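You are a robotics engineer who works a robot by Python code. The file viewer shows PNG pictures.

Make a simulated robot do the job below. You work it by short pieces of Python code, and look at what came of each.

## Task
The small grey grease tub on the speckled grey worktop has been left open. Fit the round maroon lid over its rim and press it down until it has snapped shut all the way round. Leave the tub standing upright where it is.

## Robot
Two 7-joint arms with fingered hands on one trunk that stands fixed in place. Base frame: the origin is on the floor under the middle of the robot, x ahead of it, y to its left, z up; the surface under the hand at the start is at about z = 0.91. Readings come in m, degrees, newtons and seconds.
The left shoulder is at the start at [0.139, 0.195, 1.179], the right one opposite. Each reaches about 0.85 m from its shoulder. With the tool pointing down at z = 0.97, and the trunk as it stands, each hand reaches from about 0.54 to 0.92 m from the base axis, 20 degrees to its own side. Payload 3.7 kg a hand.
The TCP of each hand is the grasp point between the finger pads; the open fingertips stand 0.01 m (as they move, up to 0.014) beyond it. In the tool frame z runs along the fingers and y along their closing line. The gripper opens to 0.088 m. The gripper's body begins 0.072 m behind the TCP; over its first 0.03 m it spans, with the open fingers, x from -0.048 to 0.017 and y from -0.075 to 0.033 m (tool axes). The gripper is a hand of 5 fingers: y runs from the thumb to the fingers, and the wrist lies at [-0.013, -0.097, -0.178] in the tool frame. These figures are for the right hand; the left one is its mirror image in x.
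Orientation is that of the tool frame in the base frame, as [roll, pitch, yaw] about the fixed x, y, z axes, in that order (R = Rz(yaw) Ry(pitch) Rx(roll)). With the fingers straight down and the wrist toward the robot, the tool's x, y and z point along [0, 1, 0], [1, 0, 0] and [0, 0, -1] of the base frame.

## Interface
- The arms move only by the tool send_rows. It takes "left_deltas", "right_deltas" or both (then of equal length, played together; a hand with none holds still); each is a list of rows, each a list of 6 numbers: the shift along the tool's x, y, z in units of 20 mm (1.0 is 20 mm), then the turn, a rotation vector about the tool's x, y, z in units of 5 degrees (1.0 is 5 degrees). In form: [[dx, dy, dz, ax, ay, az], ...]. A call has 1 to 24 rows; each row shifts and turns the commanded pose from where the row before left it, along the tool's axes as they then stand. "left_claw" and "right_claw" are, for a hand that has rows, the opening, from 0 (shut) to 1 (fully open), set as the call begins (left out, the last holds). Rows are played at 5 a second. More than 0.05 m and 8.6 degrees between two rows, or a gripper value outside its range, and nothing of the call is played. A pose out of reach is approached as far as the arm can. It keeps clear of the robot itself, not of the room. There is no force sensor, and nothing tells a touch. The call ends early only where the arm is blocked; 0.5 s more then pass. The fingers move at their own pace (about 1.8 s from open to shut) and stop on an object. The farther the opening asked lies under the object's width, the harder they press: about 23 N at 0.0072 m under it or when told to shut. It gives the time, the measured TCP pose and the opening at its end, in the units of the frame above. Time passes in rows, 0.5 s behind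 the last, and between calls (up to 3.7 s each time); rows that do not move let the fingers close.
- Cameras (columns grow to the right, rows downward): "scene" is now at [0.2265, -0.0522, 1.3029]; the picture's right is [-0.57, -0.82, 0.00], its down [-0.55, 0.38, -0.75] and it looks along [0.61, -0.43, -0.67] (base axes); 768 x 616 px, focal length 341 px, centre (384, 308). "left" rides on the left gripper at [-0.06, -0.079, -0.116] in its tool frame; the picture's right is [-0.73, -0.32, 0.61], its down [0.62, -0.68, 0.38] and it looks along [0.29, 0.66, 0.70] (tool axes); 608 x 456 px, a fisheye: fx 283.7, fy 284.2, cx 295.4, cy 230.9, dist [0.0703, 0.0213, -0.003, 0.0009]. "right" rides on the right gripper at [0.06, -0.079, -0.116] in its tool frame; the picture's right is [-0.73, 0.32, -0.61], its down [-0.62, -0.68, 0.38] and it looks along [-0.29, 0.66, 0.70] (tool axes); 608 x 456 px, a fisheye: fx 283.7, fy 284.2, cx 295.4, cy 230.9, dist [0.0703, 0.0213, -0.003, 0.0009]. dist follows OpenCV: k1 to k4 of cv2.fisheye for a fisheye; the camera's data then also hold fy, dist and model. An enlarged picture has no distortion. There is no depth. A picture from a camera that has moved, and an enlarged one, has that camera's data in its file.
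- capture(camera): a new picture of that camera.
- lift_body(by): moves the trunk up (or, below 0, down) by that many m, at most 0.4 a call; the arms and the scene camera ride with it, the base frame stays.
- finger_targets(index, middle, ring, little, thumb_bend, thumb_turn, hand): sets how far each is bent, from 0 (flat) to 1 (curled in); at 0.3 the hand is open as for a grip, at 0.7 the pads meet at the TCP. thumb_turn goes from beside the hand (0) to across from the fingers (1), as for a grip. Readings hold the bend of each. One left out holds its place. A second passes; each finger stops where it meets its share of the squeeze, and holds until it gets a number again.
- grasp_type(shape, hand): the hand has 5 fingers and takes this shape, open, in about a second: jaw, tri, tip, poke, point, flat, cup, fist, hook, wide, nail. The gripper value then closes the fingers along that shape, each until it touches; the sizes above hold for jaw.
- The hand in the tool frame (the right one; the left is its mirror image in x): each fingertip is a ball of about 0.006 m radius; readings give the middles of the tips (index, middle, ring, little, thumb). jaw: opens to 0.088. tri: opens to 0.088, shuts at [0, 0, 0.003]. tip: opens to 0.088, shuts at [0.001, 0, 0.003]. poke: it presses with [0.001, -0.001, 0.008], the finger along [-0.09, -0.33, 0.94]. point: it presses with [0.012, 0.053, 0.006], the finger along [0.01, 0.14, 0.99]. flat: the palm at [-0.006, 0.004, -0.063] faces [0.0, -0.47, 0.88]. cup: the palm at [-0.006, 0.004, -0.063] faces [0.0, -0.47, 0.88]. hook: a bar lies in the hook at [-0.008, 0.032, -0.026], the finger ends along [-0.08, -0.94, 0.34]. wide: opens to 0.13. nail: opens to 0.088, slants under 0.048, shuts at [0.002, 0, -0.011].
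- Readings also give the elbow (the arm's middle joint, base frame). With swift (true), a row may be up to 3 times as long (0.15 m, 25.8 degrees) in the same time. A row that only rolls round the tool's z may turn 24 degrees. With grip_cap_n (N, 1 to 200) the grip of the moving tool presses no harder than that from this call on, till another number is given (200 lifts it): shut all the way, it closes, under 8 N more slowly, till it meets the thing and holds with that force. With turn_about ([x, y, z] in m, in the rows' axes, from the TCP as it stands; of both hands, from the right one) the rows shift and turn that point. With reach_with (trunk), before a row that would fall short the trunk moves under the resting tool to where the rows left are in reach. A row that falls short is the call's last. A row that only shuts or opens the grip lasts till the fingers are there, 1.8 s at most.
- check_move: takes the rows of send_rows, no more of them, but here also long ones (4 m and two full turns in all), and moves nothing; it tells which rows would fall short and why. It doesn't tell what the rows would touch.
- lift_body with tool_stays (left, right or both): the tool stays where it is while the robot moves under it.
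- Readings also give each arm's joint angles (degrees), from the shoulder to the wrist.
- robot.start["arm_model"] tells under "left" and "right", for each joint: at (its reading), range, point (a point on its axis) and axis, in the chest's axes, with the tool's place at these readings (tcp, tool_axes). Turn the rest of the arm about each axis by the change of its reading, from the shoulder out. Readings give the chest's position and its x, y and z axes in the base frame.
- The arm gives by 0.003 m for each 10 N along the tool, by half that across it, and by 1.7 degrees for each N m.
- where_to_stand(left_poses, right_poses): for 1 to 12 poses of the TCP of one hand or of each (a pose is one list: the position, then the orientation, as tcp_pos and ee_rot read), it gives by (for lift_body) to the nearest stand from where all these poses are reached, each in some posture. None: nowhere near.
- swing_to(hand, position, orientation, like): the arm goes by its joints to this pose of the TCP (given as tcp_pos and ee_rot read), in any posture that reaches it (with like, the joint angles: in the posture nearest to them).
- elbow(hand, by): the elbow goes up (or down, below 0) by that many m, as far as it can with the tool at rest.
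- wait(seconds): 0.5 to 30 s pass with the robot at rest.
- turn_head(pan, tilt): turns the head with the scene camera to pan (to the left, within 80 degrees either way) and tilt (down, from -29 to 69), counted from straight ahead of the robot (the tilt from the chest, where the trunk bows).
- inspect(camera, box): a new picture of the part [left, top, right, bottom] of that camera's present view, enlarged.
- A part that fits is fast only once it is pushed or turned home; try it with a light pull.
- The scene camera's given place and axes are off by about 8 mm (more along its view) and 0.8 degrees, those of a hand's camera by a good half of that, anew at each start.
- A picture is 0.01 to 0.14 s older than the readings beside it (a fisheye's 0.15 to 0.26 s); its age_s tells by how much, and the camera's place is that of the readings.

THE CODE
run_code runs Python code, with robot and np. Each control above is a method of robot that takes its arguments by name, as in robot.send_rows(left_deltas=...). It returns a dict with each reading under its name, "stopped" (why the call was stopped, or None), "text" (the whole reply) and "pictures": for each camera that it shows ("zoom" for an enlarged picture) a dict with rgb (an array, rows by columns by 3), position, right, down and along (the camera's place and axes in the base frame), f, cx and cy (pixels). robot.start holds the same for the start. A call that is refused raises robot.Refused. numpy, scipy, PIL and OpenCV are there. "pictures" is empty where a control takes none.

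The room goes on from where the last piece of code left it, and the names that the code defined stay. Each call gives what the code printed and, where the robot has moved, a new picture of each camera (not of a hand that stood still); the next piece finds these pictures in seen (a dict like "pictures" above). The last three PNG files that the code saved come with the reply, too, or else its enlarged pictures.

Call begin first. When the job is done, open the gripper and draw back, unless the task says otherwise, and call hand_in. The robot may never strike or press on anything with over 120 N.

Request:
begin()

```text
The code runs in /workdir/runs/start0.
time: 0.0
left_tcp_pos: [0.4851, -0.0627, 1.2114]
left_ee_rot: [180.0, 0.0, 90.2]
left_grip_width: 0.0879
left_shape: jaw
left_bend: [0.3, 0.3, 0.3, 0.3, 0.3, 0.97]
left_fingertips: [[-0.0053, 0.0493, 0.002], [0.0094, 0.0498, 0.0032], [0.0227, 0.0503, -0.0005], [0.0362, 0.0485, -0.016], [0.0002, -0.0504, 0.0009]]
left_joint angles: [126.5, 12.1, -69.1, 111.8, -100.8, 111.8, -85.5]
left_elbow: [0.4472, 0.2346, 1.2978]
right_tcp_pos: [0.3857, -0.456, 1.2314]
right_ee_rot: [179.9, 0.0, 90.0]
right_grip_width: 0.0875
right_shape: jaw
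right_bend: [0.3, 0.3, 0.3, 0.3, 0.3, 0.97]
right_fingertips: [[0.0049, 0.0485, 0.0012], [-0.0089, 0.0503, 0.0038], [-0.0233, 0.0502, 0.0004], [-0.0359, 0.0485, -0.0161], [0.0007, -0.05, 0.0007]]
right_joint angles: [14.8, 78.5, 64.0, 116.7, 92.7, -115.2, 18.1]
right_elbow: [0.1479, -0.5304, 1.1375]
trunk travel left (down, up): [-0.2, 0.215]
chest position: [0.1199, -0.0001, 1.1863]
chest axes: [[0.954, 0.0, -0.2998], [0.0, 1.0, 0.0], [0.2998, 0.0, 0.954]]
head pan, tilt: [-34.7, 41.7]
at 0 s; pictures: scene, right, left
```

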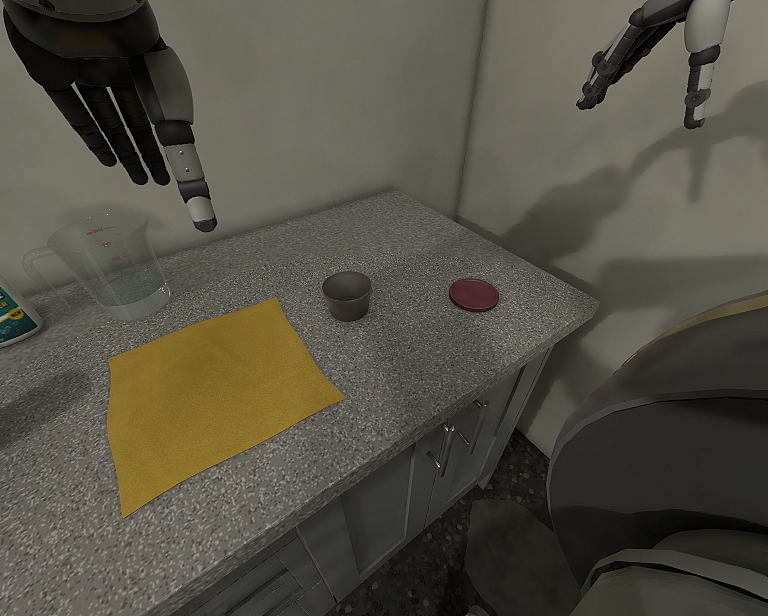

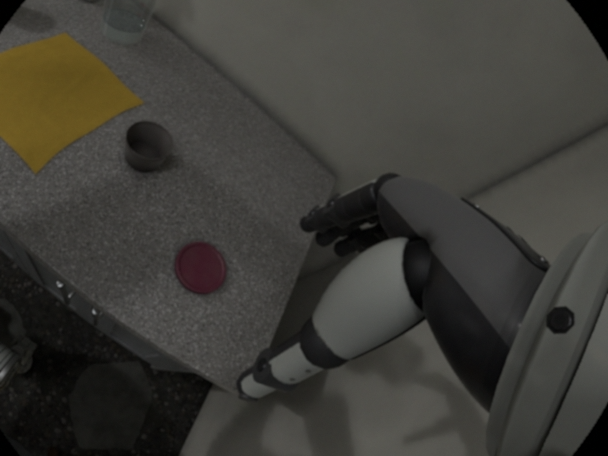

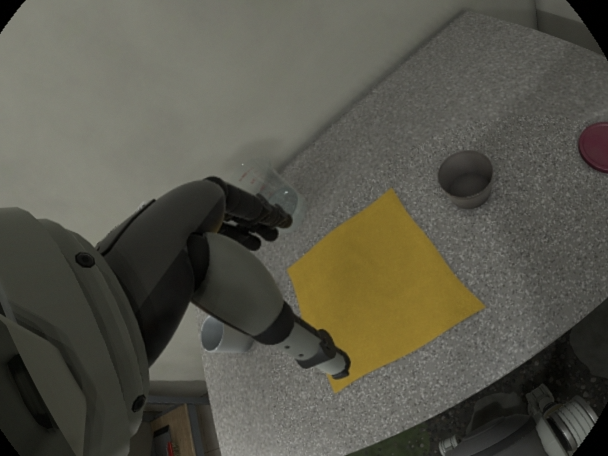

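```python
import numpy as np, cv2
from PIL import Image
print(robot.start.keys())
for k,p in robot.start['pictures'].items():
    print(k,{a:(b if a!='rgb' else b.shape) for a,b in p.items()})
print(robot.start['arm_model'])
z1=robot.inspect(camera='scene',box=[300,240,400,340]); 
z2=robot.inspect(camera='scene',box=[425,250,525,340]);
print({a:(b if a!='rgb' else b.shape) for a,b in z1['pictures']['zoom'].items()})
print(z1['text'])
```

```text
dict_keys(['stopped', 'text', 'time', 'left_tcp_pos', 'left_ee_rot', 'left_grip_width', 'left_shape', 'left_bend', 'left_fingertips', 'left_joint angles', 'left_elbow', 'right_tcp_pos', 'right_ee_rot', 'right_grip_width', 'right_shape', 'right_bend', 'right_fingertips', 'right_joint angles', 'right_elbow', 'trunk travel left (down, up)', 'chest position', 'chest axes', 'head pan, tilt', 'pictures', 'arm_model'])
scene {'position': array([ 0.2265, -0.0522,  1.3029]), 'right': array([-0.57  , -0.8217,  0.    ]), 'down': array([-0.5471,  0.3795, -0.7461]), 'along': array([ 0.6131, -0.4253, -0.6658]), 'f': 340.8, 'cx': 384.0, 'cy': 308.0, 'age_s': 0.055, 'rgb': (616, 768, 3)}
right {'position': array([ 0.3053, -0.3967,  1.3464]), 'right': array([ 0.3237, -0.7258,  0.6069]), 'down': array([-0.6796, -0.6246, -0.3847]), 'along': array([ 0.6583, -0.288 , -0.6955]), 'f': 283.7, 'cx': 295.4, 'cy': 230.9, 'fy': 284.2, 'dist': array([ 0.0703,  0.0213, -0.003 ,  0.0009]), 'model': 'fisheye', 'age_s': 0.225, 'rgb': (456, 608, 3)}
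left {'position': array([ 0.4077, -0.124 ,  1.3293]), 'right': array([-0.3212, -0.7268, -0.6071]), 'down': array([-0.6835,  0.6217, -0.3825]), 'along': array([ 0.6555,  0.2921, -0.6965]), 'f': 283.7, 'cx': 295.4, 'cy': 230.9, 'fy': 284.2, 'dist': array([ 0.0703,  0.0213, -0.003 ,  0.0009]), 'model': 'fisheye', 'age_s': 0.193, 'rgb': (456, 608, 3)}
{'left': {'at': [126.55, 12.1, -69.08, 111.85, -100.83, 111.84, -85.52], 'range': [[-66.0, 170.0], [-23.0, 147.0], [-147.0, 147.0], [2.0, 144.0], [-164.0, 164.0], [-115.0, 115.0], [-172.0, 172.0]], 'point': [[0.02, 0.125, 0.0], [0.02, 0.195, 0.0], [0.0984, 0.2159, 0.0581], [0.2798, 0.2374, 0.2059], [0.2672, 0.142, 0.2421], [0.1955, -0.0514, 0.2751], [0.2402, -0.0513, 0.2431]], 'axis': [[0.0, -1.0, 0.0], [-0.5955, 0.0, 0.8034], [-0.7855, -0.2097, -0.5822], [0.6164, -0.3491, -0.7058], [0.3436, 0.9257, -0.1579], [0.5801, -0.0771, 0.8109], [-0.8133, -0.0008, 0.5818]], 'slides': [False, False, False, False, False, False, False], 'tcp': [0.3412, -0.0639, 0.1344], 'tool_axes': [[-0.0012, 1.0, -0.0004], [0.9541, 0.0013, 0.2994], [0.2994, 0.0, -0.9541]]}, 'right': {'at': [14.81, 78.53, 64.03, 116.71, 92.75, -115.17, 18.07], 'range': [[-66.0, 170.0], [-23.0, 147.0], [-147.0, 147.0], [2.0, 144.0], [-164.0, 164.0], [-115.0, 115.0], [-172.0, 172.0]], 'point': [[0.02, -0.125, 0.0], [0.02, -0.195, 0.0], [0.0251, -0.2929, -0.0192], [0.0429, -0.5265, -0.0351], [0.062, -0.5276, 0.0659], [0.0942, -0.469, 0.2638], [0.139, -0.4689, 0.2318]], 'axis': [[0.0, -1.0, 0.0], [-0.9668, 0.0, -0.2556], [0.0508, -0.98, -0.1923], [-0.9789, -0.0871, 0.1851], [0.1541, 0.2807, 0.9473], [0.1812, -0.9506, 0.2522], [0.8135, 0.0008, -0.5815]], 'slides': [False, False, False, False, False, False, False], 'tcp': [0.24, -0.4562, 0.1232], 'tool_axes': [[-0.0009, 1.0, 0.0001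], [0.954, 0.0008, 0.2998], [0.2998, 0.0004, -0.954]]}}
{'position': array([ 0.2265, -0.0522,  1.3029]), 'right': array([-0.57  , -0.8217,  0.    ]), 'down': array([-0.5471,  0.3795, -0.7461]), 'along': array([ 0.6131, -0.4253, -0.6658]), 'f': 2099.6, 'cx': 593.4, 'cy': 418.9, 'age_s': 0.055, 'rgb': (616, 768, 3)}
6.16 times; it has an f, cx and cy of its own
at 0 s; pictures: 002_zoom.png, 003_zoom.png
```

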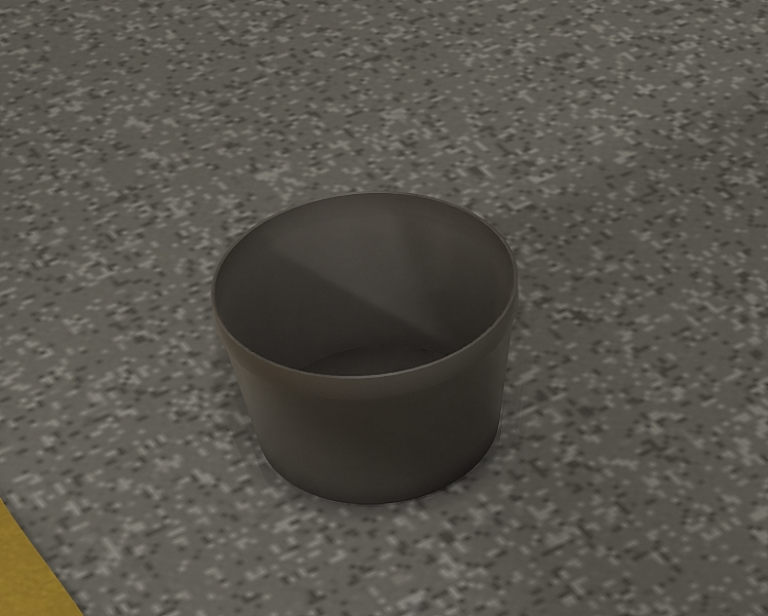

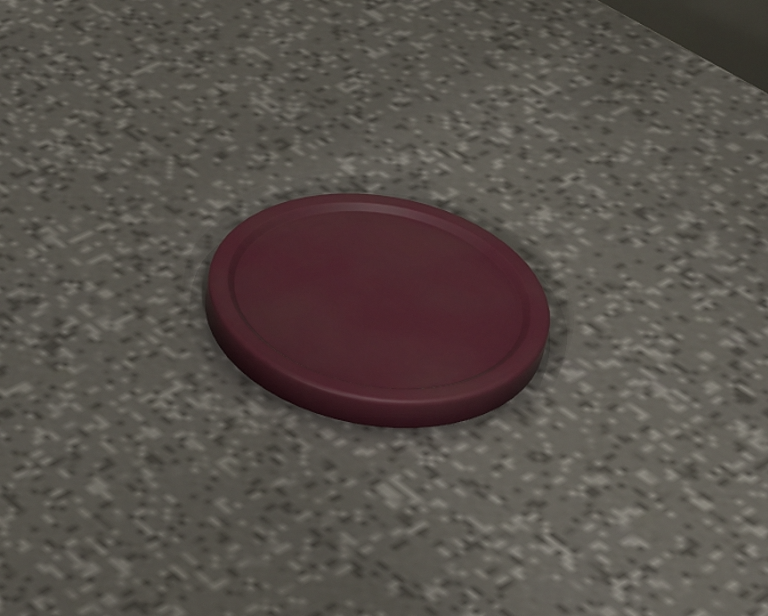

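```python
from scipy.spatial.transform import Rotation as Rot
from scipy.optimize import least_squares
def ray(p,u,v):
    if p.get('model')=='fisheye':
        K=np.array([[p['f'],0,p['cx']],[0,p['fy'],p['cy']],[0,0,1.]])
        x,y=cv2.fisheye.undistortPoints(np.array([[[u,v]]],float),K,np.array(p['dist'],float))[0,0]
    else:
        x=(u-p['cx'])/p['f']; y=(v-p['cy'])/p.get('fy',p['f'])
    d=np.array(p['along'])+x*np.array(p['right'])+y*np.array(p['down'])
    return d/np.linalg.norm(d)
def onz(p,u,v,z):
    d=ray(p,u,v); o=np.array(p['position']); return o+d*(z-o[2])/d[2]
def proj(p,P):
    P=np.atleast_2d(P)-np.array(p['position'])
    c=np.stack([P@np.array(p['right']),P@np.array(p['down']),P@np.array(p['along'])],1)
    if p.get('model')=='fisheye':
        r=np.hypot(c[:,0],c[:,1]); th=np.arctan2(r,c[:,2]); k=p['dist']
        td=th*(1+k[0]*th**2+k[1]*th**4+k[2]*th**6+k[3]*th**8)
        s=td/np.maximum(r,1e-9)
        return np.stack([p['f']*s*c[:,0]+p['cx'],p['fy']*s*c[:,1]+p['cy']],1)
    return np.stack([p['f']*c[:,0]/c[:,2]+p['cx'],p.get('fy',p['f'])*c[:,1]/c[:,2]+p['cy']],1)
def tri(obs):
    A=np.zeros((3,3));b=np.zeros(3)
    for p,u,v in obs:
        d=ray(p,u,v);M=np.eye(3)-np.outer(d,d);A+=M;b+=M@np.array(p['position'])
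    X=np.linalg.solve(A,b)
    return X,[np.round(proj(p,X)[0]-[u,v],1) for p,u,v in obs]
S=robot.start['pictures']
zt=z1['pictures']['zoom']; zl=z2['pictures']['zoom']
print(tri([(zt,365,285),(S['right'],149,139),(S['left'],466,173)]))
print(tri([(zl,379,298),(S['right'],201,267)]))
z3=robot.inspect(camera='right',box=[110,105,190,185])['pictures']['zoom']
z4=robot.inspect(camera='right',box=[160,228,240,308])['pictures']['zoom']
z5=robot.inspect(camera='left',box=[426,138,506,218])['pictures']['zoom']
for z in (z3,z4,z5): print({a:(b if a!='rgb' else b.shape) for a,b in z.items()})
```

```text
(array([ 0.6168488 , -0.24731069,  0.96201139]), [array([-9.3,  6.7]), array([ 2.4, -2.2]), array([3.5, 1.7])])
(array([ 0.51425275, -0.4493804 ,  0.92017197]), [array([13.3, 11.1]), array([ 1. , -2.5])])
{'position': array([ 0.3053, -0.3967,  1.3464]), 'right': array([ 0.3237, -0.7258,  0.6069]), 'down': array([-0.6796, -0.6246, -0.3847]), 'along': array([ 0.6583, -0.288 , -0.6955]), 'f': 1560.7, 'cx': 1213.7, 'cy': 847.0, 'age_s': 0.225, 'rgb': (608, 608, 3)}
{'position': array([ 0.3053, -0.3967,  1.3464]), 'right': array([ 0.3237, -0.7258,  0.6069]), 'down': array([-0.6796, -0.6246, -0.3847]), 'along': array([ 0.6583, -0.288 , -0.6955]), 'f': 1895.4, 'cx': 981.2, 'cy': 35.0, 'age_s': 0.225, 'rgb': (608, 608, 3)}
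{'position': array([ 0.4077, -0.124 ,  1.3293]), 'right': array([-0.3212, -0.7268, -0.6071]), 'down': array([-0.6835,  0.6217, -0.3825]), 'along': array([ 0.6555,  0.2921, -0.6965]), 'f': 1498.8, 'cx': -730.7, 'cy': 634.6, 'age_s': 0.193, 'rgb': (608, 608, 3)}
at 0 s; pictures: 004_zoom.png, 005_zoom.png, 006_zoom.png
```

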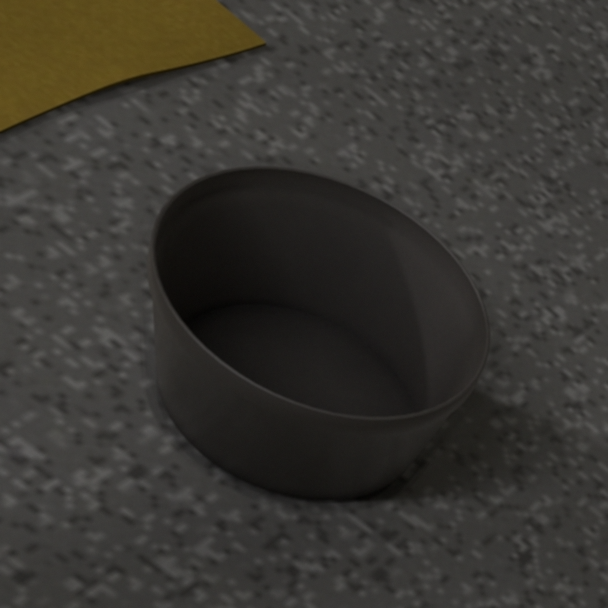

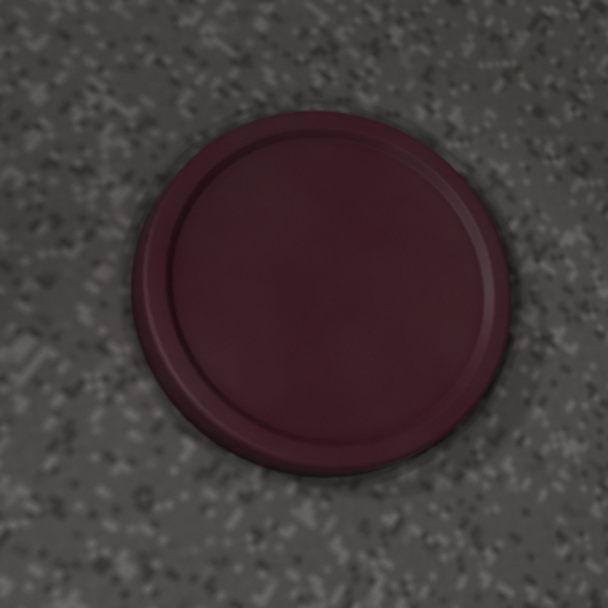

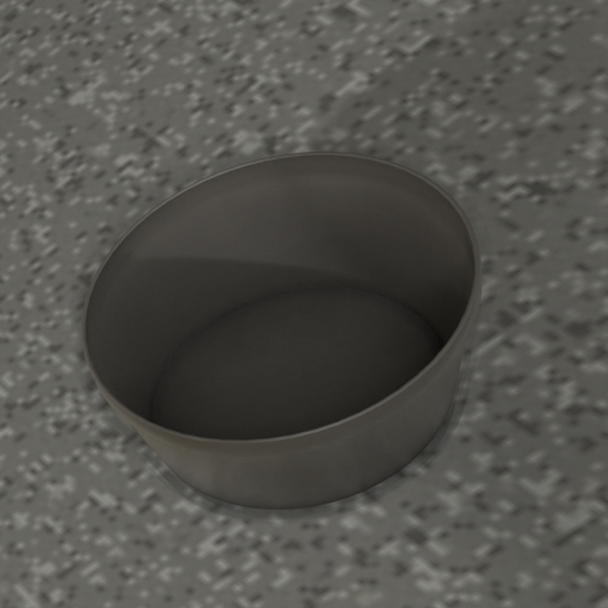

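```python
def circ(c,r,n=360):
    t=np.linspace(0,2*np.pi,n,endpoint=False)
    return np.stack([c[0]+r*np.cos(t),c[1]+r*np.sin(t),np.full(n,c[2])],1)
def fitc(p,pts,z):
    P=np.array([onz(p,u,v,z) for u,v in pts])
    f=lambda x:np.hypot(P[:,0]-x[0],P[:,1]-x[1])-x[2]
    s=least_squares(f,[*P[:,:2].mean(0),0.04]); return np.round(s.x,4),np.round(np.abs(s.fun).max(),4)
rim_s=[(212,293),(380,192),(517,277),(345,378),(256,227),(472,216),(255,355),(470,348)]
rim_r=[(153,245),(265,166),(490,340),(380,419),(400,209),(250,382),(190,186),(450,404)]
rim_l=[(83,330),(325,152),(481,275),(230,441),(170,196),(400,390),(440,186),(120,408)]
for z in (0.95,0.955,0.96,0.965,0.97):
    print(z,fitc(zt,rim_s,z),fitc(z3,rim_r,z),fitc(z5,rim_l,z))
base_s=[(265,456),(300,489),(370,504),(440,490),(490,450)]
base_r=[(160,395),(200,449),(260,486),(330,499),(390,484)]
for z in (0.905,0.91,0.915): print(z,fitc(zt,base_s,z),fitc(z3,base_r,z))
lidtop_s=[(208,278),(350,193),(549,315),(470,219),(250,213),(410,403),(280,374),(510,375)]
lidtop_r=[(141,285),(320,110),(511,295),(330,469),(190,158),(460,169),(200,415),(455,422)]
for z in (0.915,0.92,0.925): print(z,fitc(zl,lidtop_s,z),fitc(z4,lidtop_r,z))
lidb_s=[(208,318),(250,378),(320,415),(400,427),(480,414),(535,372)]
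for z in (0.905,0.91,0.915): print(z,fitc(zl,lidb_s,z))
```

```text
0.95 (array([ 0.6334, -0.2588,  0.0411]), np.float64(0.0004)) (array([ 0.6206, -0.2453,  0.0418]), np.float64(0.0003)) (array([ 0.6312, -0.2486,  0.0415]), np.float64(0.0004))
0.955 (array([ 0.6276, -0.2559,  0.0405]), np.float64(0.0004)) (array([ 0.6166, -0.2473,  0.0412]), np.float64(0.0003)) (array([ 0.6282, -0.247 ,  0.0409]), np.float64(0.0004))
0.96 (array([ 0.6218, -0.2529,  0.0399]), np.float64(0.0004)) (array([ 0.6126, -0.2492,  0.0407]), np.float64(0.0003)) (array([ 0.6253, -0.2453,  0.0404]), np.float64(0.0004))
0.965 (array([ 0.6161, -0.25  ,  0.0393]), np.float64(0.0004)) (array([ 0.6086, -0.2511,  0.0402]), np.float64(0.0003)) (array([ 0.6223, -0.2437,  0.0398]), np.float64(0.0004))
0.97 (array([ 0.6103, -0.2471,  0.0388]), np.float64(0.0004)) (array([ 0.6046, -0.253 ,  0.0396]), np.float64(0.0003)) (array([ 0.6194, -0.242 ,  0.0393]), np.float64(0.0004))
0.905 (array([ 0.6271, -0.256 ,  0.0343]), np.float64(0.0001)) (array([ 0.6167, -0.2472,  0.0352]), np.float64(0.0002))
0.91 (array([ 0.622 , -0.2534,  0.0338]), np.float64(0.0001)) (array([ 0.6132, -0.2489,  0.0348]), np.float64(0.0002))
0.915 (array([ 0.617 , -0.2509,  0.0334]), np.float64(0.0001)) (array([ 0.6097, -0.2506,  0.0344]), np.float64(0.0002))
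0.915 (array([ 0.5257, -0.4565,  0.044 ]), np.float64(0.0009)) (array([ 0.5136, -0.4523,  0.0446]), np.float64(0.0008))
0.92 (array([ 0.5219, -0.4513,  0.0434]), np.float64(0.0009)) (array([ 0.5112, -0.4517,  0.0441]), np.float64(0.0007))
0.925 (array([ 0.518 , -0.446 ,  0.0428]), np.float64(0.0009)) (array([ 0.5088, -0.451 ,  0.0435]), np.float64(0.0007))
0.905 (array([ 0.5267, -0.4584,  0.0439]), np.float64(0.0004))
0.91 (array([ 0.5229, -0.4533,  0.0433]), np.float64(0.0004))
0.915 (array([ 0.5191, -0.4482,  0.0428]), np.float64(0.0004))
at 0 s; pictures: none, as the robot has not moved
```

```python
for uv in [(396,189),(600,302),(160,615),(30,298),(458,218)]: print(uv,onz(S['scene'],*uv,0.91).round(3))
def Rm(e): return Rot.from_euler('xyz',e,degrees=True)
last=robot.start
cmd={h:[np.array(last[h+'_tcp_pos'],float),Rm(last[h+'_ee_rot'])] for h in ('left','right')}
def mkrows(p0,R0,p1,R1,step=0.02,astep=5,n=None):
    rv=(R0.inv()*R1).as_rotvec()
    if n is None: n=max(1,int(np.ceil(np.linalg.norm(p1-p0)/step-1e-9)),int(np.ceil(np.degrees(np.linalg.norm(rv))/astep-1e-9)))
    rows=[];R=R0
    for i in range(n):
        d=R.inv().apply((p1-p0)/n)
        rows.append([*map(float,d/0.02),*map(float,np.degrees(rv/n)/5)])
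        R=R*Rot.from_rotvec(rv/n)
    return rows
def rep(r,h):
    print(h,'t',r['time'],'pos',r[h+'_tcp_pos'],'rot',r[h+'_ee_rot'],'w',r[h+'_grip_width'],'cmd',cmd[h][0].round(4),'stopped',r['stopped'])
def move(h,p,e=None,step=0.02,astep=5,claw=None,quiet=False,**kw):
    global last
    p=np.array(p,float); R1=cmd[h][1] if e is None else (e if isinstance(e,Rot) else Rm(e))
    rows=mkrows(cmd[h][0],cmd[h][1],p,R1,step,astep)
    for i in range(0,len(rows),24):
        a={h+'_deltas':rows[i:i+24]}
        if claw is not None: a[h+'_claw']=claw
        last=robot.send_rows(**a,**kw)
        if last['stopped']:
            print('STOPPED',last['text']); cmd[h]=[np.array(last[h+'_tcp_pos'],float),Rm(last[h+'_ee_rot'])]; return last
    cmd[h]=[p,R1]
    if not quiet: rep(last,h)
    return last
def check(h,poses):
    p0,R0=cmd[h];rows=[]
    for p,e in poses:
        p=np.array(p,float);R1=e if isinstance(e,Rot) else Rm(e)
        rows+=mkrows(p0,R0,p,R1,n=1);p0,R0=p,R1
    r=robot.check_move(**{h+'_deltas':rows});print(r['text'])
check('right',[([0.515,-0.45,1.08],[180,0,90]),([0.515,-0.45,0.918],[180,0,90]),([0.515,-0.45,1.0],[180,0,90]),([0.62,-0.25,1.0],[180,0,90]),([0.62,-0.25,0.95],[180,0,90])])
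```

```text
(396, 189) [ 0.987 -0.621  0.91 ]
(600, 302) [ 0.384 -0.626  0.91 ]
(160, 615) [0.372 0.082 0.91 ]
(30, 298) [0.972 0.202 0.91 ]
(458, 218) [ 0.758 -0.642  0.91 ]
every row is in reach
right fingertips at the last pose, as now bent (base frame): [[0.668, -0.245, 0.947], [0.669, -0.259, 0.946], [0.669, -0.273, 0.949], [0.667, -0.286, 0.965], [0.569, -0.25, 0.948]]
at 0 s; pictures: scene
```

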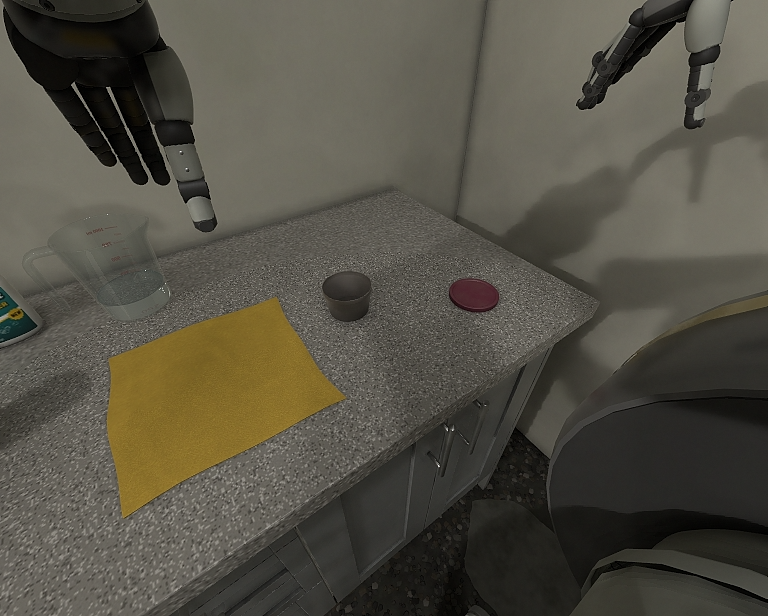

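```python
views=[]
def snap(cam,hand=None):
    r=robot.capture(camera=cam); return r['pictures'][cam]
r=move('right',[0.515,-0.45,1.06],[180,0,90])
r=robot.grasp_type(shape='wide',hand='right'); print(r['text'])
```

```text
right t 2.7 pos [0.514, -0.4509, 1.0583] rot [-180.0, 0.0, 90.0] w 0.0875 cmd [ 0.515 -0.45   1.06 ] stopped None
time: 3.6
left_tcp_pos: [0.4852, -0.0627, 1.2114]
left_ee_rot: [180.0, 0.0, 90.2]
left_grip_width: 0.0879
left_shape: jaw
left_bend: [0.3, 0.3, 0.3, 0.3, 0.3, 0.97]
left_fingertips: [[-0.0053, 0.0493, 0.002], [0.0094, 0.0498, 0.0032], [0.0227, 0.0503, -0.0005], [0.0362, 0.0485, -0.016], [0.0002, -0.0504, 0.0009]]
left_joint angles: [126.2, 12.2, -69.3, 111.9, -101.0, 111.6, -85.6]
left_elbow: [0.4493, 0.2361, 1.2999]
right_tcp_pos: [0.5139, -0.4507, 1.0588]
right_ee_rot: [179.9, 0.0, 90.1]
right_grip_width: 0.1275
right_shape: wide
right_bend: [0.13, 0.16, 0.13, 0.06, 0.0, 1.0]
right_fingertips: [[0.0054, 0.0706, -0.0116], [-0.0092, 0.0703, -0.0108], [-0.0228, 0.0702, -0.0125], [-0.0383, 0.0624, -0.0274], [-0.0006, -0.0704, -0.0121]]
right_joint angles: [4.9, 73.8, 35.2, 115.9, 73.8, -81.2, 16.1]
right_elbow: [0.1463, -0.5195, 1.1008]
trunk travel left (down, up): [-0.2, 0.215]
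chest position: [0.1175, 0.0006, 1.1863]
chest axes: [[0.9553, 0.0, -0.2956], [0.0, 1.0, 0.0], [0.2956, 0.0, 0.9553]]
head pan, tilt: [-34.7, 41.7]
at 4 s; pictures: scene, right
```

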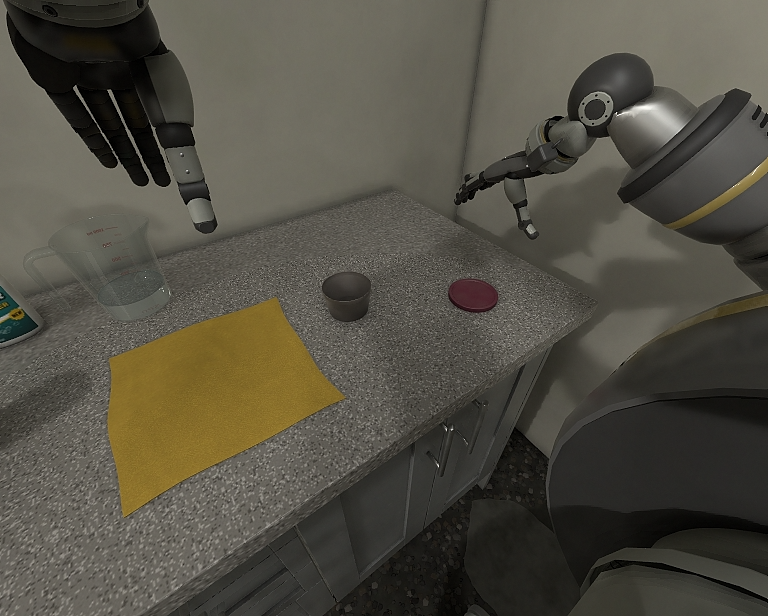

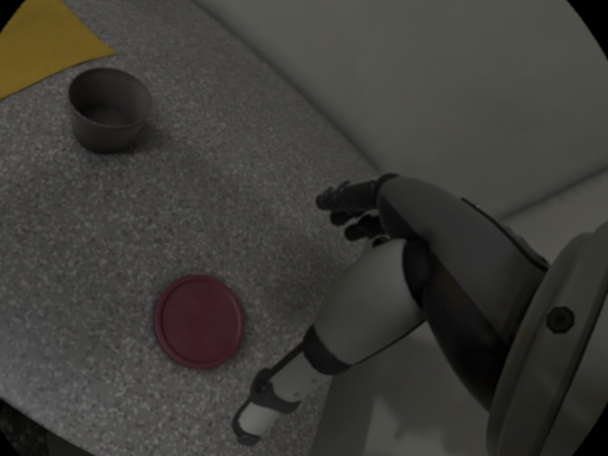

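```python
LID=np.array([0.515,-0.451,0.918]); TUB=np.array([0.617,-0.249,0.96])
def zoom_at(cam,P,rad,p=None):
    if p is None: p=snap(cam)
    P=np.array(P,float)
    uv=proj(p,P)[0]; d=np.linalg.norm(P-p['position']); h=p['f']*rad/d
    H,W=p['rgb'].shape[:2]
    box=[max(0,uv[0]-h),max(0,uv[1]-h),min(W,uv[0]+h),min(H,uv[1]+h)]
    if box[2]-box[0]<h or box[3]-box[1]<h: return None
    return robot.inspect(camera=cam,box=[int(round(b)) for b in box])['pictures']['zoom']
def collect(cam,tag):
    robot.wait(seconds=0.5)
    p=snap(cam)
    v={'cam':cam,'tag':tag,'full':p,'lid':zoom_at(cam,LID,0.075,p),'tub':zoom_at(cam,TUB-[0,0,0.02],0.08,p),'mid':zoom_at(cam,[0.57,-0.35,0.91],0.08,p)}
    views.append(v); return v
collect('right','a'); collect('scene','s0'); collect('left','l0')
poses=[([0.515,-0.45,0.99],[180,0,90]),([0.56,-0.42,1.06],[180,0,55]),([0.56,-0.36,1.06],[180,0,120]),([0.62,-0.30,1.05],[180,0,90])]
check('right',poses)
```

```text
every row is in reach
right fingertips at the last pose, as now bent (base frame): [[0.689, -0.295, 1.061], [0.69, -0.309, 1.06], [0.69, -0.323, 1.063], [0.685, -0.339, 1.082], [0.548, -0.301, 1.062]]
at 5 s; pictures: scene, 021_zoom.png, 024_zoom.png, 025_zoom.png
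```

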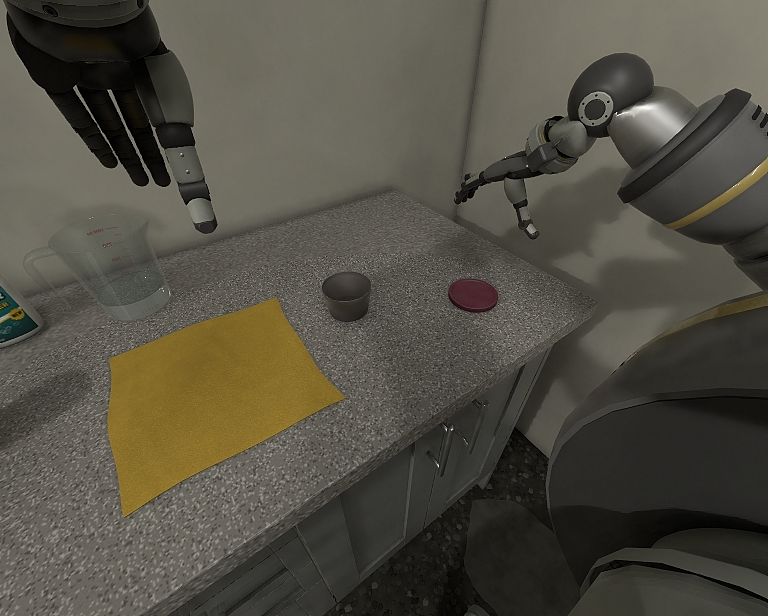

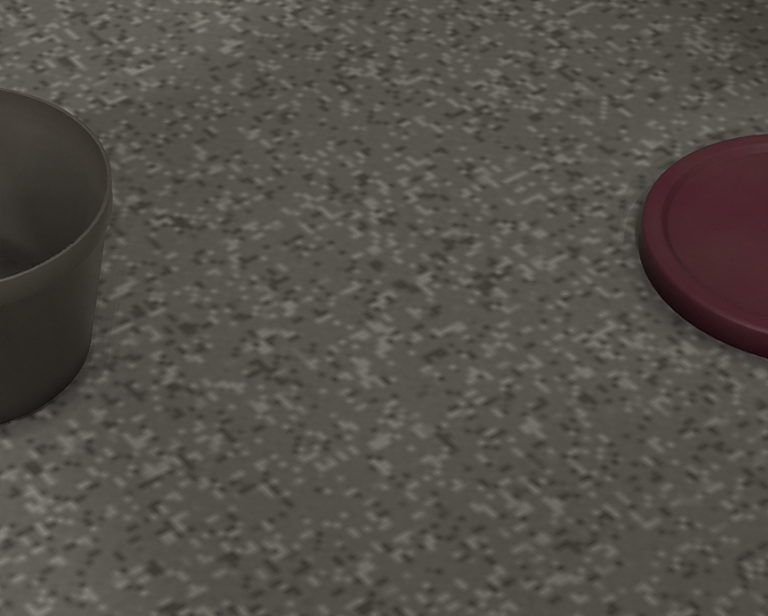

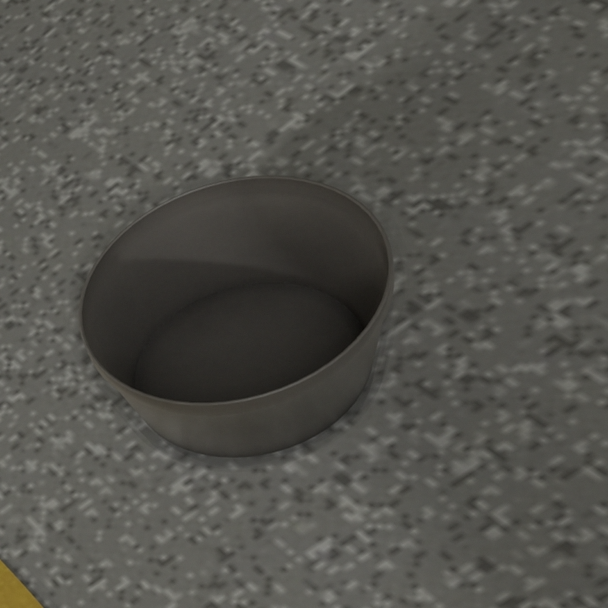

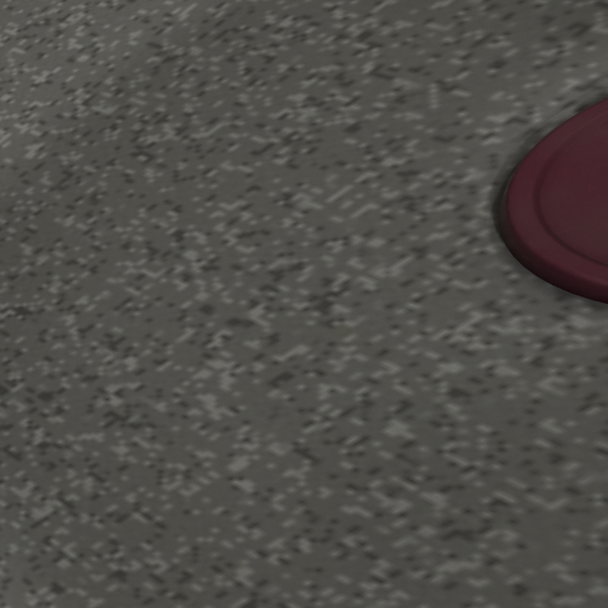

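```python
for i,(p,e) in enumerate(poses):
    r=move('right',p,e)
    if r['stopped']: break
    v=collect('right','p%d'%i)
    print(r['right_elbow'],r['right_joint angles'])
ims=[v['full']['rgb'] for v in views[-4:]]
Image.fromarray(np.vstack([np.hstack(ims[:2]),np.hstack(ims[2:])])).save('m.png')
```

```text
right t 6.3 pos [0.5145, -0.4497, 0.9884] rot [179.9, 0.0, 90.1] w 0.1302 cmd [ 0.515 -0.45   0.99 ] stopped None
[0.1316, -0.5083, 1.0629] [1.1, 67.0, 31.1, 116.7, 66.4, -75.4, 13.9]
right t 8.6 pos [0.5604, -0.4207, 1.0582] rot [-179.8, -0.1, 55.0] w 0.1302 cmd [ 0.56 -0.42  1.06] stopped None
[0.2004, -0.51, 1.2742] [0.5, 107.4, 16.8, 117.3, 68.5, -69.1, 75.8]
right t 12.0 pos [0.5594, -0.3598, 1.0588] rot [-179.9, -0.2, 120.2] w 0.1302 cmd [ 0.56 -0.36  1.06] stopped None
[0.1903, -0.5213, 1.2434] [-1.2, 101.6, 20.7, 110.4, 105.8, -51.2, -7.8]
right t 14.2 pos [0.6196, -0.3015, 1.0481] rot [-179.8, -0.1, 90.0] w 0.1302 cmd [ 0.62 -0.3   1.05] stopped None
[0.2739, -0.4557, 1.3432] [-14.5, 127.3, 21.9, 112.7, 81.8, -38.4, 56.2]
at 15 s; pictures: scene, right, m.png
```

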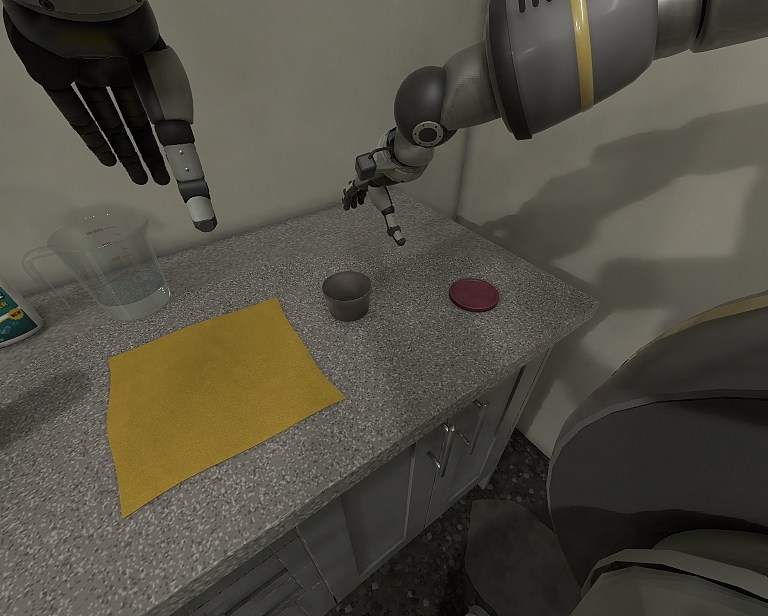

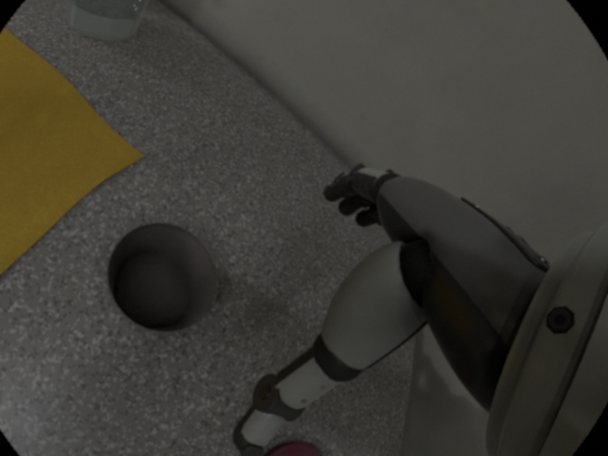

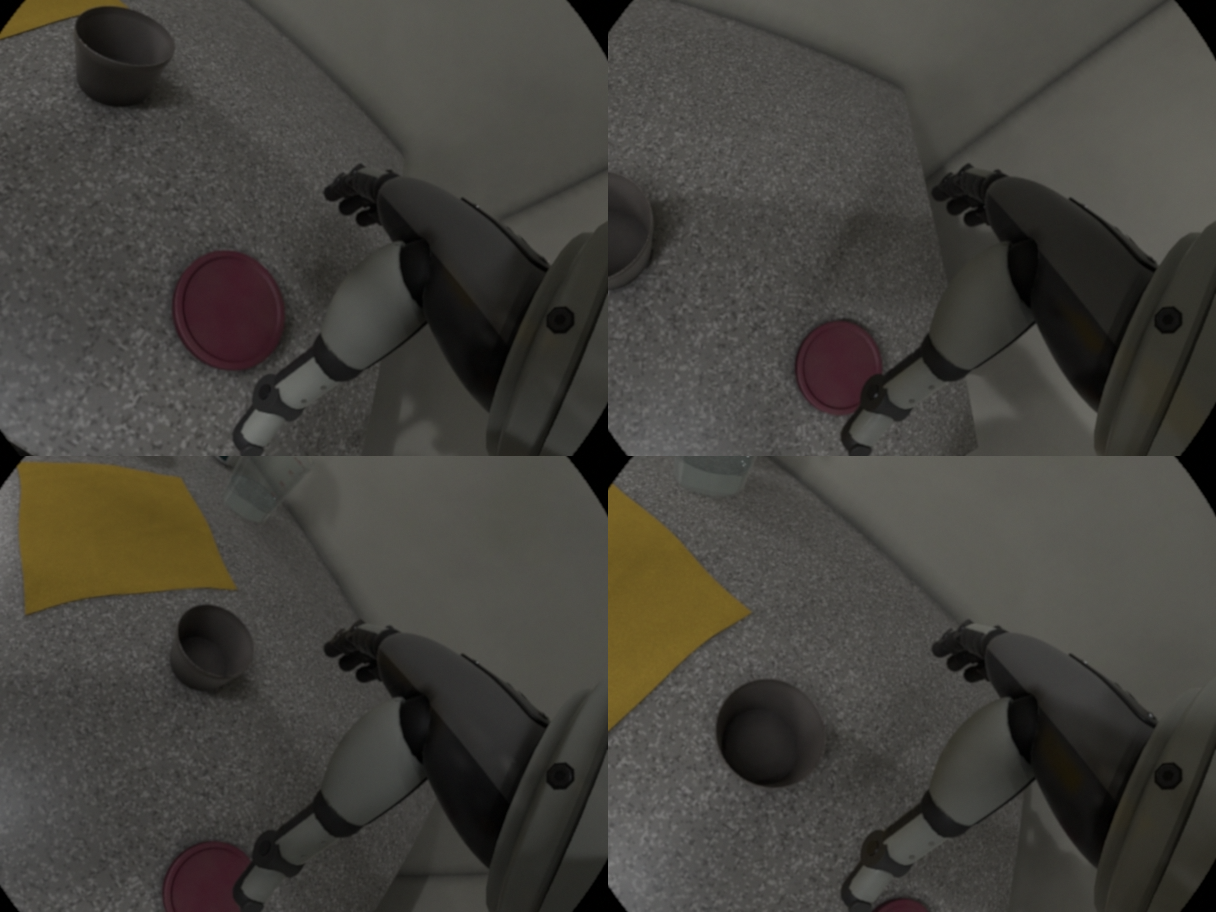

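```python
views.append({'cam':'right','tag':'st','full':S['right'],'lid':z4,'tub':z3,'mid':None})
def corr(p,x):
    q=dict(p);B=np.stack([p['right'],p['down'],p['along']],1)
    q['position']=np.array(p['position'])+B@x[:3]
    B2=B@Rot.from_rotvec(x[3:6]).as_matrix()
    q['right'],q['down'],q['along']=B2[:,0],B2[:,1],B2[:,2]
    return q
X0,X1,Y0,Y1,RES=0.40,0.78,-0.60,-0.10,0.0005
gx,gy=np.meshgrid(np.arange(X0,X1,RES),np.arange(Y0,Y1,RES),indexing='ij')
def ortho(p,z):
    uv=proj(p,np.stack([gx.ravel(),gy.ravel(),np.full(gx.size,z)],1)).astype(np.float32)
    g=cv2.cvtColor(p['rgb'],cv2.COLOR_RGB2GRAY).astype(np.float32)
    g=cv2.GaussianBlur(g,(0,0),0.8)
    mu=uv[:,0].reshape(gx.shape);mv=uv[:,1].reshape(gx.shape)
    o=cv2.remap(g,mu-0.5,mv-0.5,cv2.INTER_LINEAR)
    m=(mu>2)&(mv>2)&(mu<g.shape[1]-3)&(mv<g.shape[0]-3)
    b=cv2.GaussianBlur(o*m,(0,0),6)/np.maximum(cv2.GaussianBlur(m.astype(np.float32),(0,0),6),1e-3)
    return ((o-b)/np.maximum(b,1)*m).astype(np.float32),m
def match(A,B,srch,h=24,thr=0.7):
    (a,ma),(b,mb)=A,B;out=[]
    for i in range(h+srch,a.shape[0]-h-srch,30):
        for j in range(h+srch,a.shape[1]-h-srch,30):
            if not ma[i-h:i+h+1,j-h:j+h+1].all() or not mb[i-h:i+h+1,j-h:j+h+1].all(): continue
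            P=np.array([gx[i,j],gy[i,j]])
            if np.linalg.norm(P-LID[:2])<0.062 or np.linalg.norm(P-TUB[:2])<0.06: continue
            t=a[i-h:i+h+1,j-h:j+h+1]
            if t.std()<0.02 or np.abs(t).max()>0.6: continue
            c=cv2.matchTemplate(b[i-h-srch:i+h+srch+1,j-h-srch:j+h+srch+1],t,cv2.TM_CCOEFF_NORMED)
            k=np.unravel_index(c.argmax(),c.shape)
            if c[k]<thr or min(k)==0 or max(k)==2*srch: continue
            sub=lambda l,m,r:0.5*(l-r)/(l-2*m+r)
            di=k[0]-srch+sub(c[k[0]-1,k[1]],c[k],c[k[0]+1,k[1]]);dj=k[1]-srch+sub(c[k[0],k[1]-1],c[k],c[k[0],k[1]+1])
            out.append((P,P+RES*np.array([di,dj])))
    return out
cal={'right':np.zeros(6),'left':np.zeros(6),'scene':np.zeros(6)}; ZT=0.91
def getmatches(srch):
    ims=[]
    for vi,v in enumerate(views):
        for k in ('lid','tub','mid'):
            if v.get(k) is not None:
                q=corr(v[k],cal[v['cam']]); ims.append((vi,v[k],q,ortho(q,ZT)))
    M=[]
    for a in range(len(ims)):
        for b in range(a+1,len(ims)):
            if ims[a][0]==ims[b][0] or (ims[a][3][1]&ims[b][3][1]).sum()<5000: continue
            m=match(ims[a][3],ims[b][3],srch)
            if len(m)<3: continue
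            Pa=np.array([[*x[0],ZT] for x in m]);Pb=np.array([[*x[1],ZT] for x in m])
            M.append((ims[a][0],ims[a][1],proj(ims[a][2],Pa),ims[b][0],ims[b][1],proj(ims[b][2],Pb)))
    return M
def onz_many(p,uv,z):
    d=np.array(p['along'])+np.outer((uv[:,0]-p['cx'])/p['f'],p['right'])+np.outer((uv[:,1]-p['cy'])/p['f'],p['down'])
    o=np.array(p['position']);return o+d*((z-o[2])/d[:,2])[:,None]
import time;t0=time.time()
M=getmatches(36);print(len(M),sum(len(m[2]) for m in M),time.time()-t0)
def solve(M):
    nv=len(views)
    def unpack(x): return {'right':x[0:6],'left':x[6:12],'scene':x[12:18]},x[18],x[19:].reshape(nv,6)
    def f(x,raw=False):
        c,z,pv=unpack(x);res=[]
        for va,pa,ua,vb,pb,ub in M:
            A=onz_many(corr(pa,c[views[va]['cam']]+pv[va]),ua,z);B=onz_many(corr(pb,c[views[vb]['cam']]+pv[vb]),ub,z)
            res.append((A-B)[:,:2].ravel()/0.0003)
        res=np.concatenate(res)
        if raw: return res*0.3
        sg=np.array([.003]*3+[.005]*3)
        return np.concatenate([res*0.3,c['right']/sg,c['left']/sg,c['scene']/(2*sg),[(z-0.91)/0.01],(pv/np.array([.0004]*3+[.0012]*3)).ravel()])
    x0=np.concatenate([cal['right'],cal['left'],cal['scene'],[ZT],np.zeros(nv*6)])
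    s=least_squares(f,x0,loss='soft_l1',f_scale=2,x_scale=0.001,max_nfev=30)
    c,z,pv=unpack(s.x);r=f(s.x,True)
    cov=np.linalg.inv(s.jac.T@s.jac)
    print('res mm med',np.median(np.abs(r)),'95%',np.percentile(np.abs(r),95),'z',z,'sd',np.sqrt(np.diag(cov))[:19].round(4))
    for k in c: print(k,(c[k][:3]*1000).round(1),np.degrees(c[k][3:]).round(2))
    print(np.hstack([pv[:,:3]*1000,np.degrees(pv[:,3:])]).round(2))
    return c,z,pv
cal,ZT,PV=solve(M)
```

```text
114 2626 6.220077991485596
res mm med 0.04325700392279752 95% 0.3389585459489364 z 0.9117014482086668 sd [0.0016 0.0012 0.0019 0.0016 0.0013 0.0019 0.0019 0.0014 0.0021 0.0021
 0.0021 0.0023 0.0014 0.0021 0.0021 0.0014 0.0023 0.002  0.0027]
right [ 1.1 -2.2  4.8] [ 0.38 -0.09  0.18]
left [ 4.3  1.  -9.9] [-0.39 -0.13 -0.34]
scene [ 3.7  5.8 -7. ] [ 0.36 -0.42  0.09]
[[ 0.69  0.39 -0.65  0.04  0.06 -0.08]
 [ 0.02  0.02 -0.03  0.   -0.01  0.  ]
 [ 0.06  0.02 -0.09 -0.02 -0.01 -0.02]
 [-0.8  -0.71 -1.25  0.14 -0.01  0.03]
 [-0.01 -0.11 -0.14 -0.03  0.03  0.07]
 [-0.36  0.16  0.73 -0.03 -0.3   0.04]
 [ 0.58  1.01  0.26 -0.02  0.04 -0.04]
 [-0.07 -0.72  0.88 -0.05  0.02 -0.01]]
at 15 s; pictures: none, as the robot has not moved
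```

```python
def cp(vi,k): return corr(views[vi][k],cal[views[vi]['cam']]+PV[vi])
def lidmask(rgb):
    f=cv2.GaussianBlur(rgb.astype(np.float32),(0,0),1.0)
    s=(f[...,0]-f[...,1])/(f[...,0]+f[...,1]+8)
    m=((s>0.13)&(f[...,2]>0.75*f[...,1])).astype(np.uint8)
    n,l,st,_=cv2.connectedComponentsWithStats(m)
    if n<2: return None
    return (l==1+st[1:,4].argmax()).astype(np.uint8)
def lidpts(rgb,stride=6):
    m=lidmask(rgb)
    c=max(cv2.findContours(m,cv2.RETR_EXTERNAL,cv2.CHAIN_APPROX_NONE)[0],key=len)[:,0,:]
    hull=cv2.convexHull(c)
    H,W=m.shape
    keep=[q for q in c[::stride] if 3<q[0]<W-4 and 3<q[1]<H-4 and cv2.pointPolygonTest(hull,(float(q[0]),float(q[1])),True)<1.5]
    return np.array(keep,float)+0.5
from scipy.spatial import ConvexHull
def hull_res(p,P,pts):
    uv=proj(p,P);E=ConvexHull(uv).equations
    return (pts@E[:,:2].T+E[:,2]).max(1)
def lidmodel(c,r,h,R=None):
    P=np.vstack([circ([0,0,0],r,120),circ([0,0,h-0.0015],r,120),circ([0,0,h-0.0004],r-0.0005,120),circ([0,0,h],r-0.0015,120)])
    if R is not None: P=R.apply(P)
    return P+c
obs=[]
for vi,v in enumerate(views):
    if v['lid'] is not None and v['tag'] in ('a','s0','p0','st','p1'):
        obs.append((cp(vi,'lid'),lidpts(v['lid']['rgb'])))
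def f(x): return np.concatenate([hull_res(p,lidmodel(x[:3],x[3],x[4]),q)*np.linalg.norm(LID-p['position'])/p['f']*1000 for p,q in obs])
s=least_squares(f,[0.515,-0.451,0.912,0.0435,0.009],loss='soft_l1',f_scale=0.2,x_scale=0.001);print('lid',s.x.round(4),np.median(np.abs(s.fun)))
lidfit=s.x
tiles=[]
for p,q in obs:
    im=cv2.convertScaleAbs(p['rgb'],alpha=1.8).copy()
    for P in (circ(s.x[:3],s.x[3],90),circ(s.x[:3]+[0,0,s.x[4]],s.x[3]-0.0015,90)):
        for u,v in proj(p,P): cv2.circle(im,(int(u),int(v)),1,(0,255,0),-1)
    tiles.append(cv2.resize(im,(608,608)))
Image.fromarray(np.vstack([np.hstack(tiles[:2]),np.hstack(tiles[2:4])])).save('lid.png')
for nm,pp,pts in (('s',corr(zt,cal['scene']),rim_s),('r',corr(z3,cal['right']+PV[-1]),rim_r),('l',corr(z5,cal['left']),rim_l)):
    print(nm,[fitc(pp,pts,z)[0] for z in (0.955,0.96,0.965)])
```

```text
lid [ 0.5187 -0.45    0.9119  0.0437  0.0086] 0.12597018299937324
s [array([ 0.626 , -0.2535,  0.0411]), array([ 0.6202, -0.2505,  0.0405]), array([ 0.6143, -0.2476,  0.0399])]
r [array([ 0.6237, -0.2455,  0.0413]), array([ 0.6197, -0.2475,  0.0408]), array([ 0.6157, -0.2494,  0.0402])]
l [array([ 0.6222, -0.2516,  0.0413]), array([ 0.6193, -0.2499,  0.0407]), array([ 0.6163, -0.2483,  0.0402])]
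at 15 s; pictures: lid.png
```

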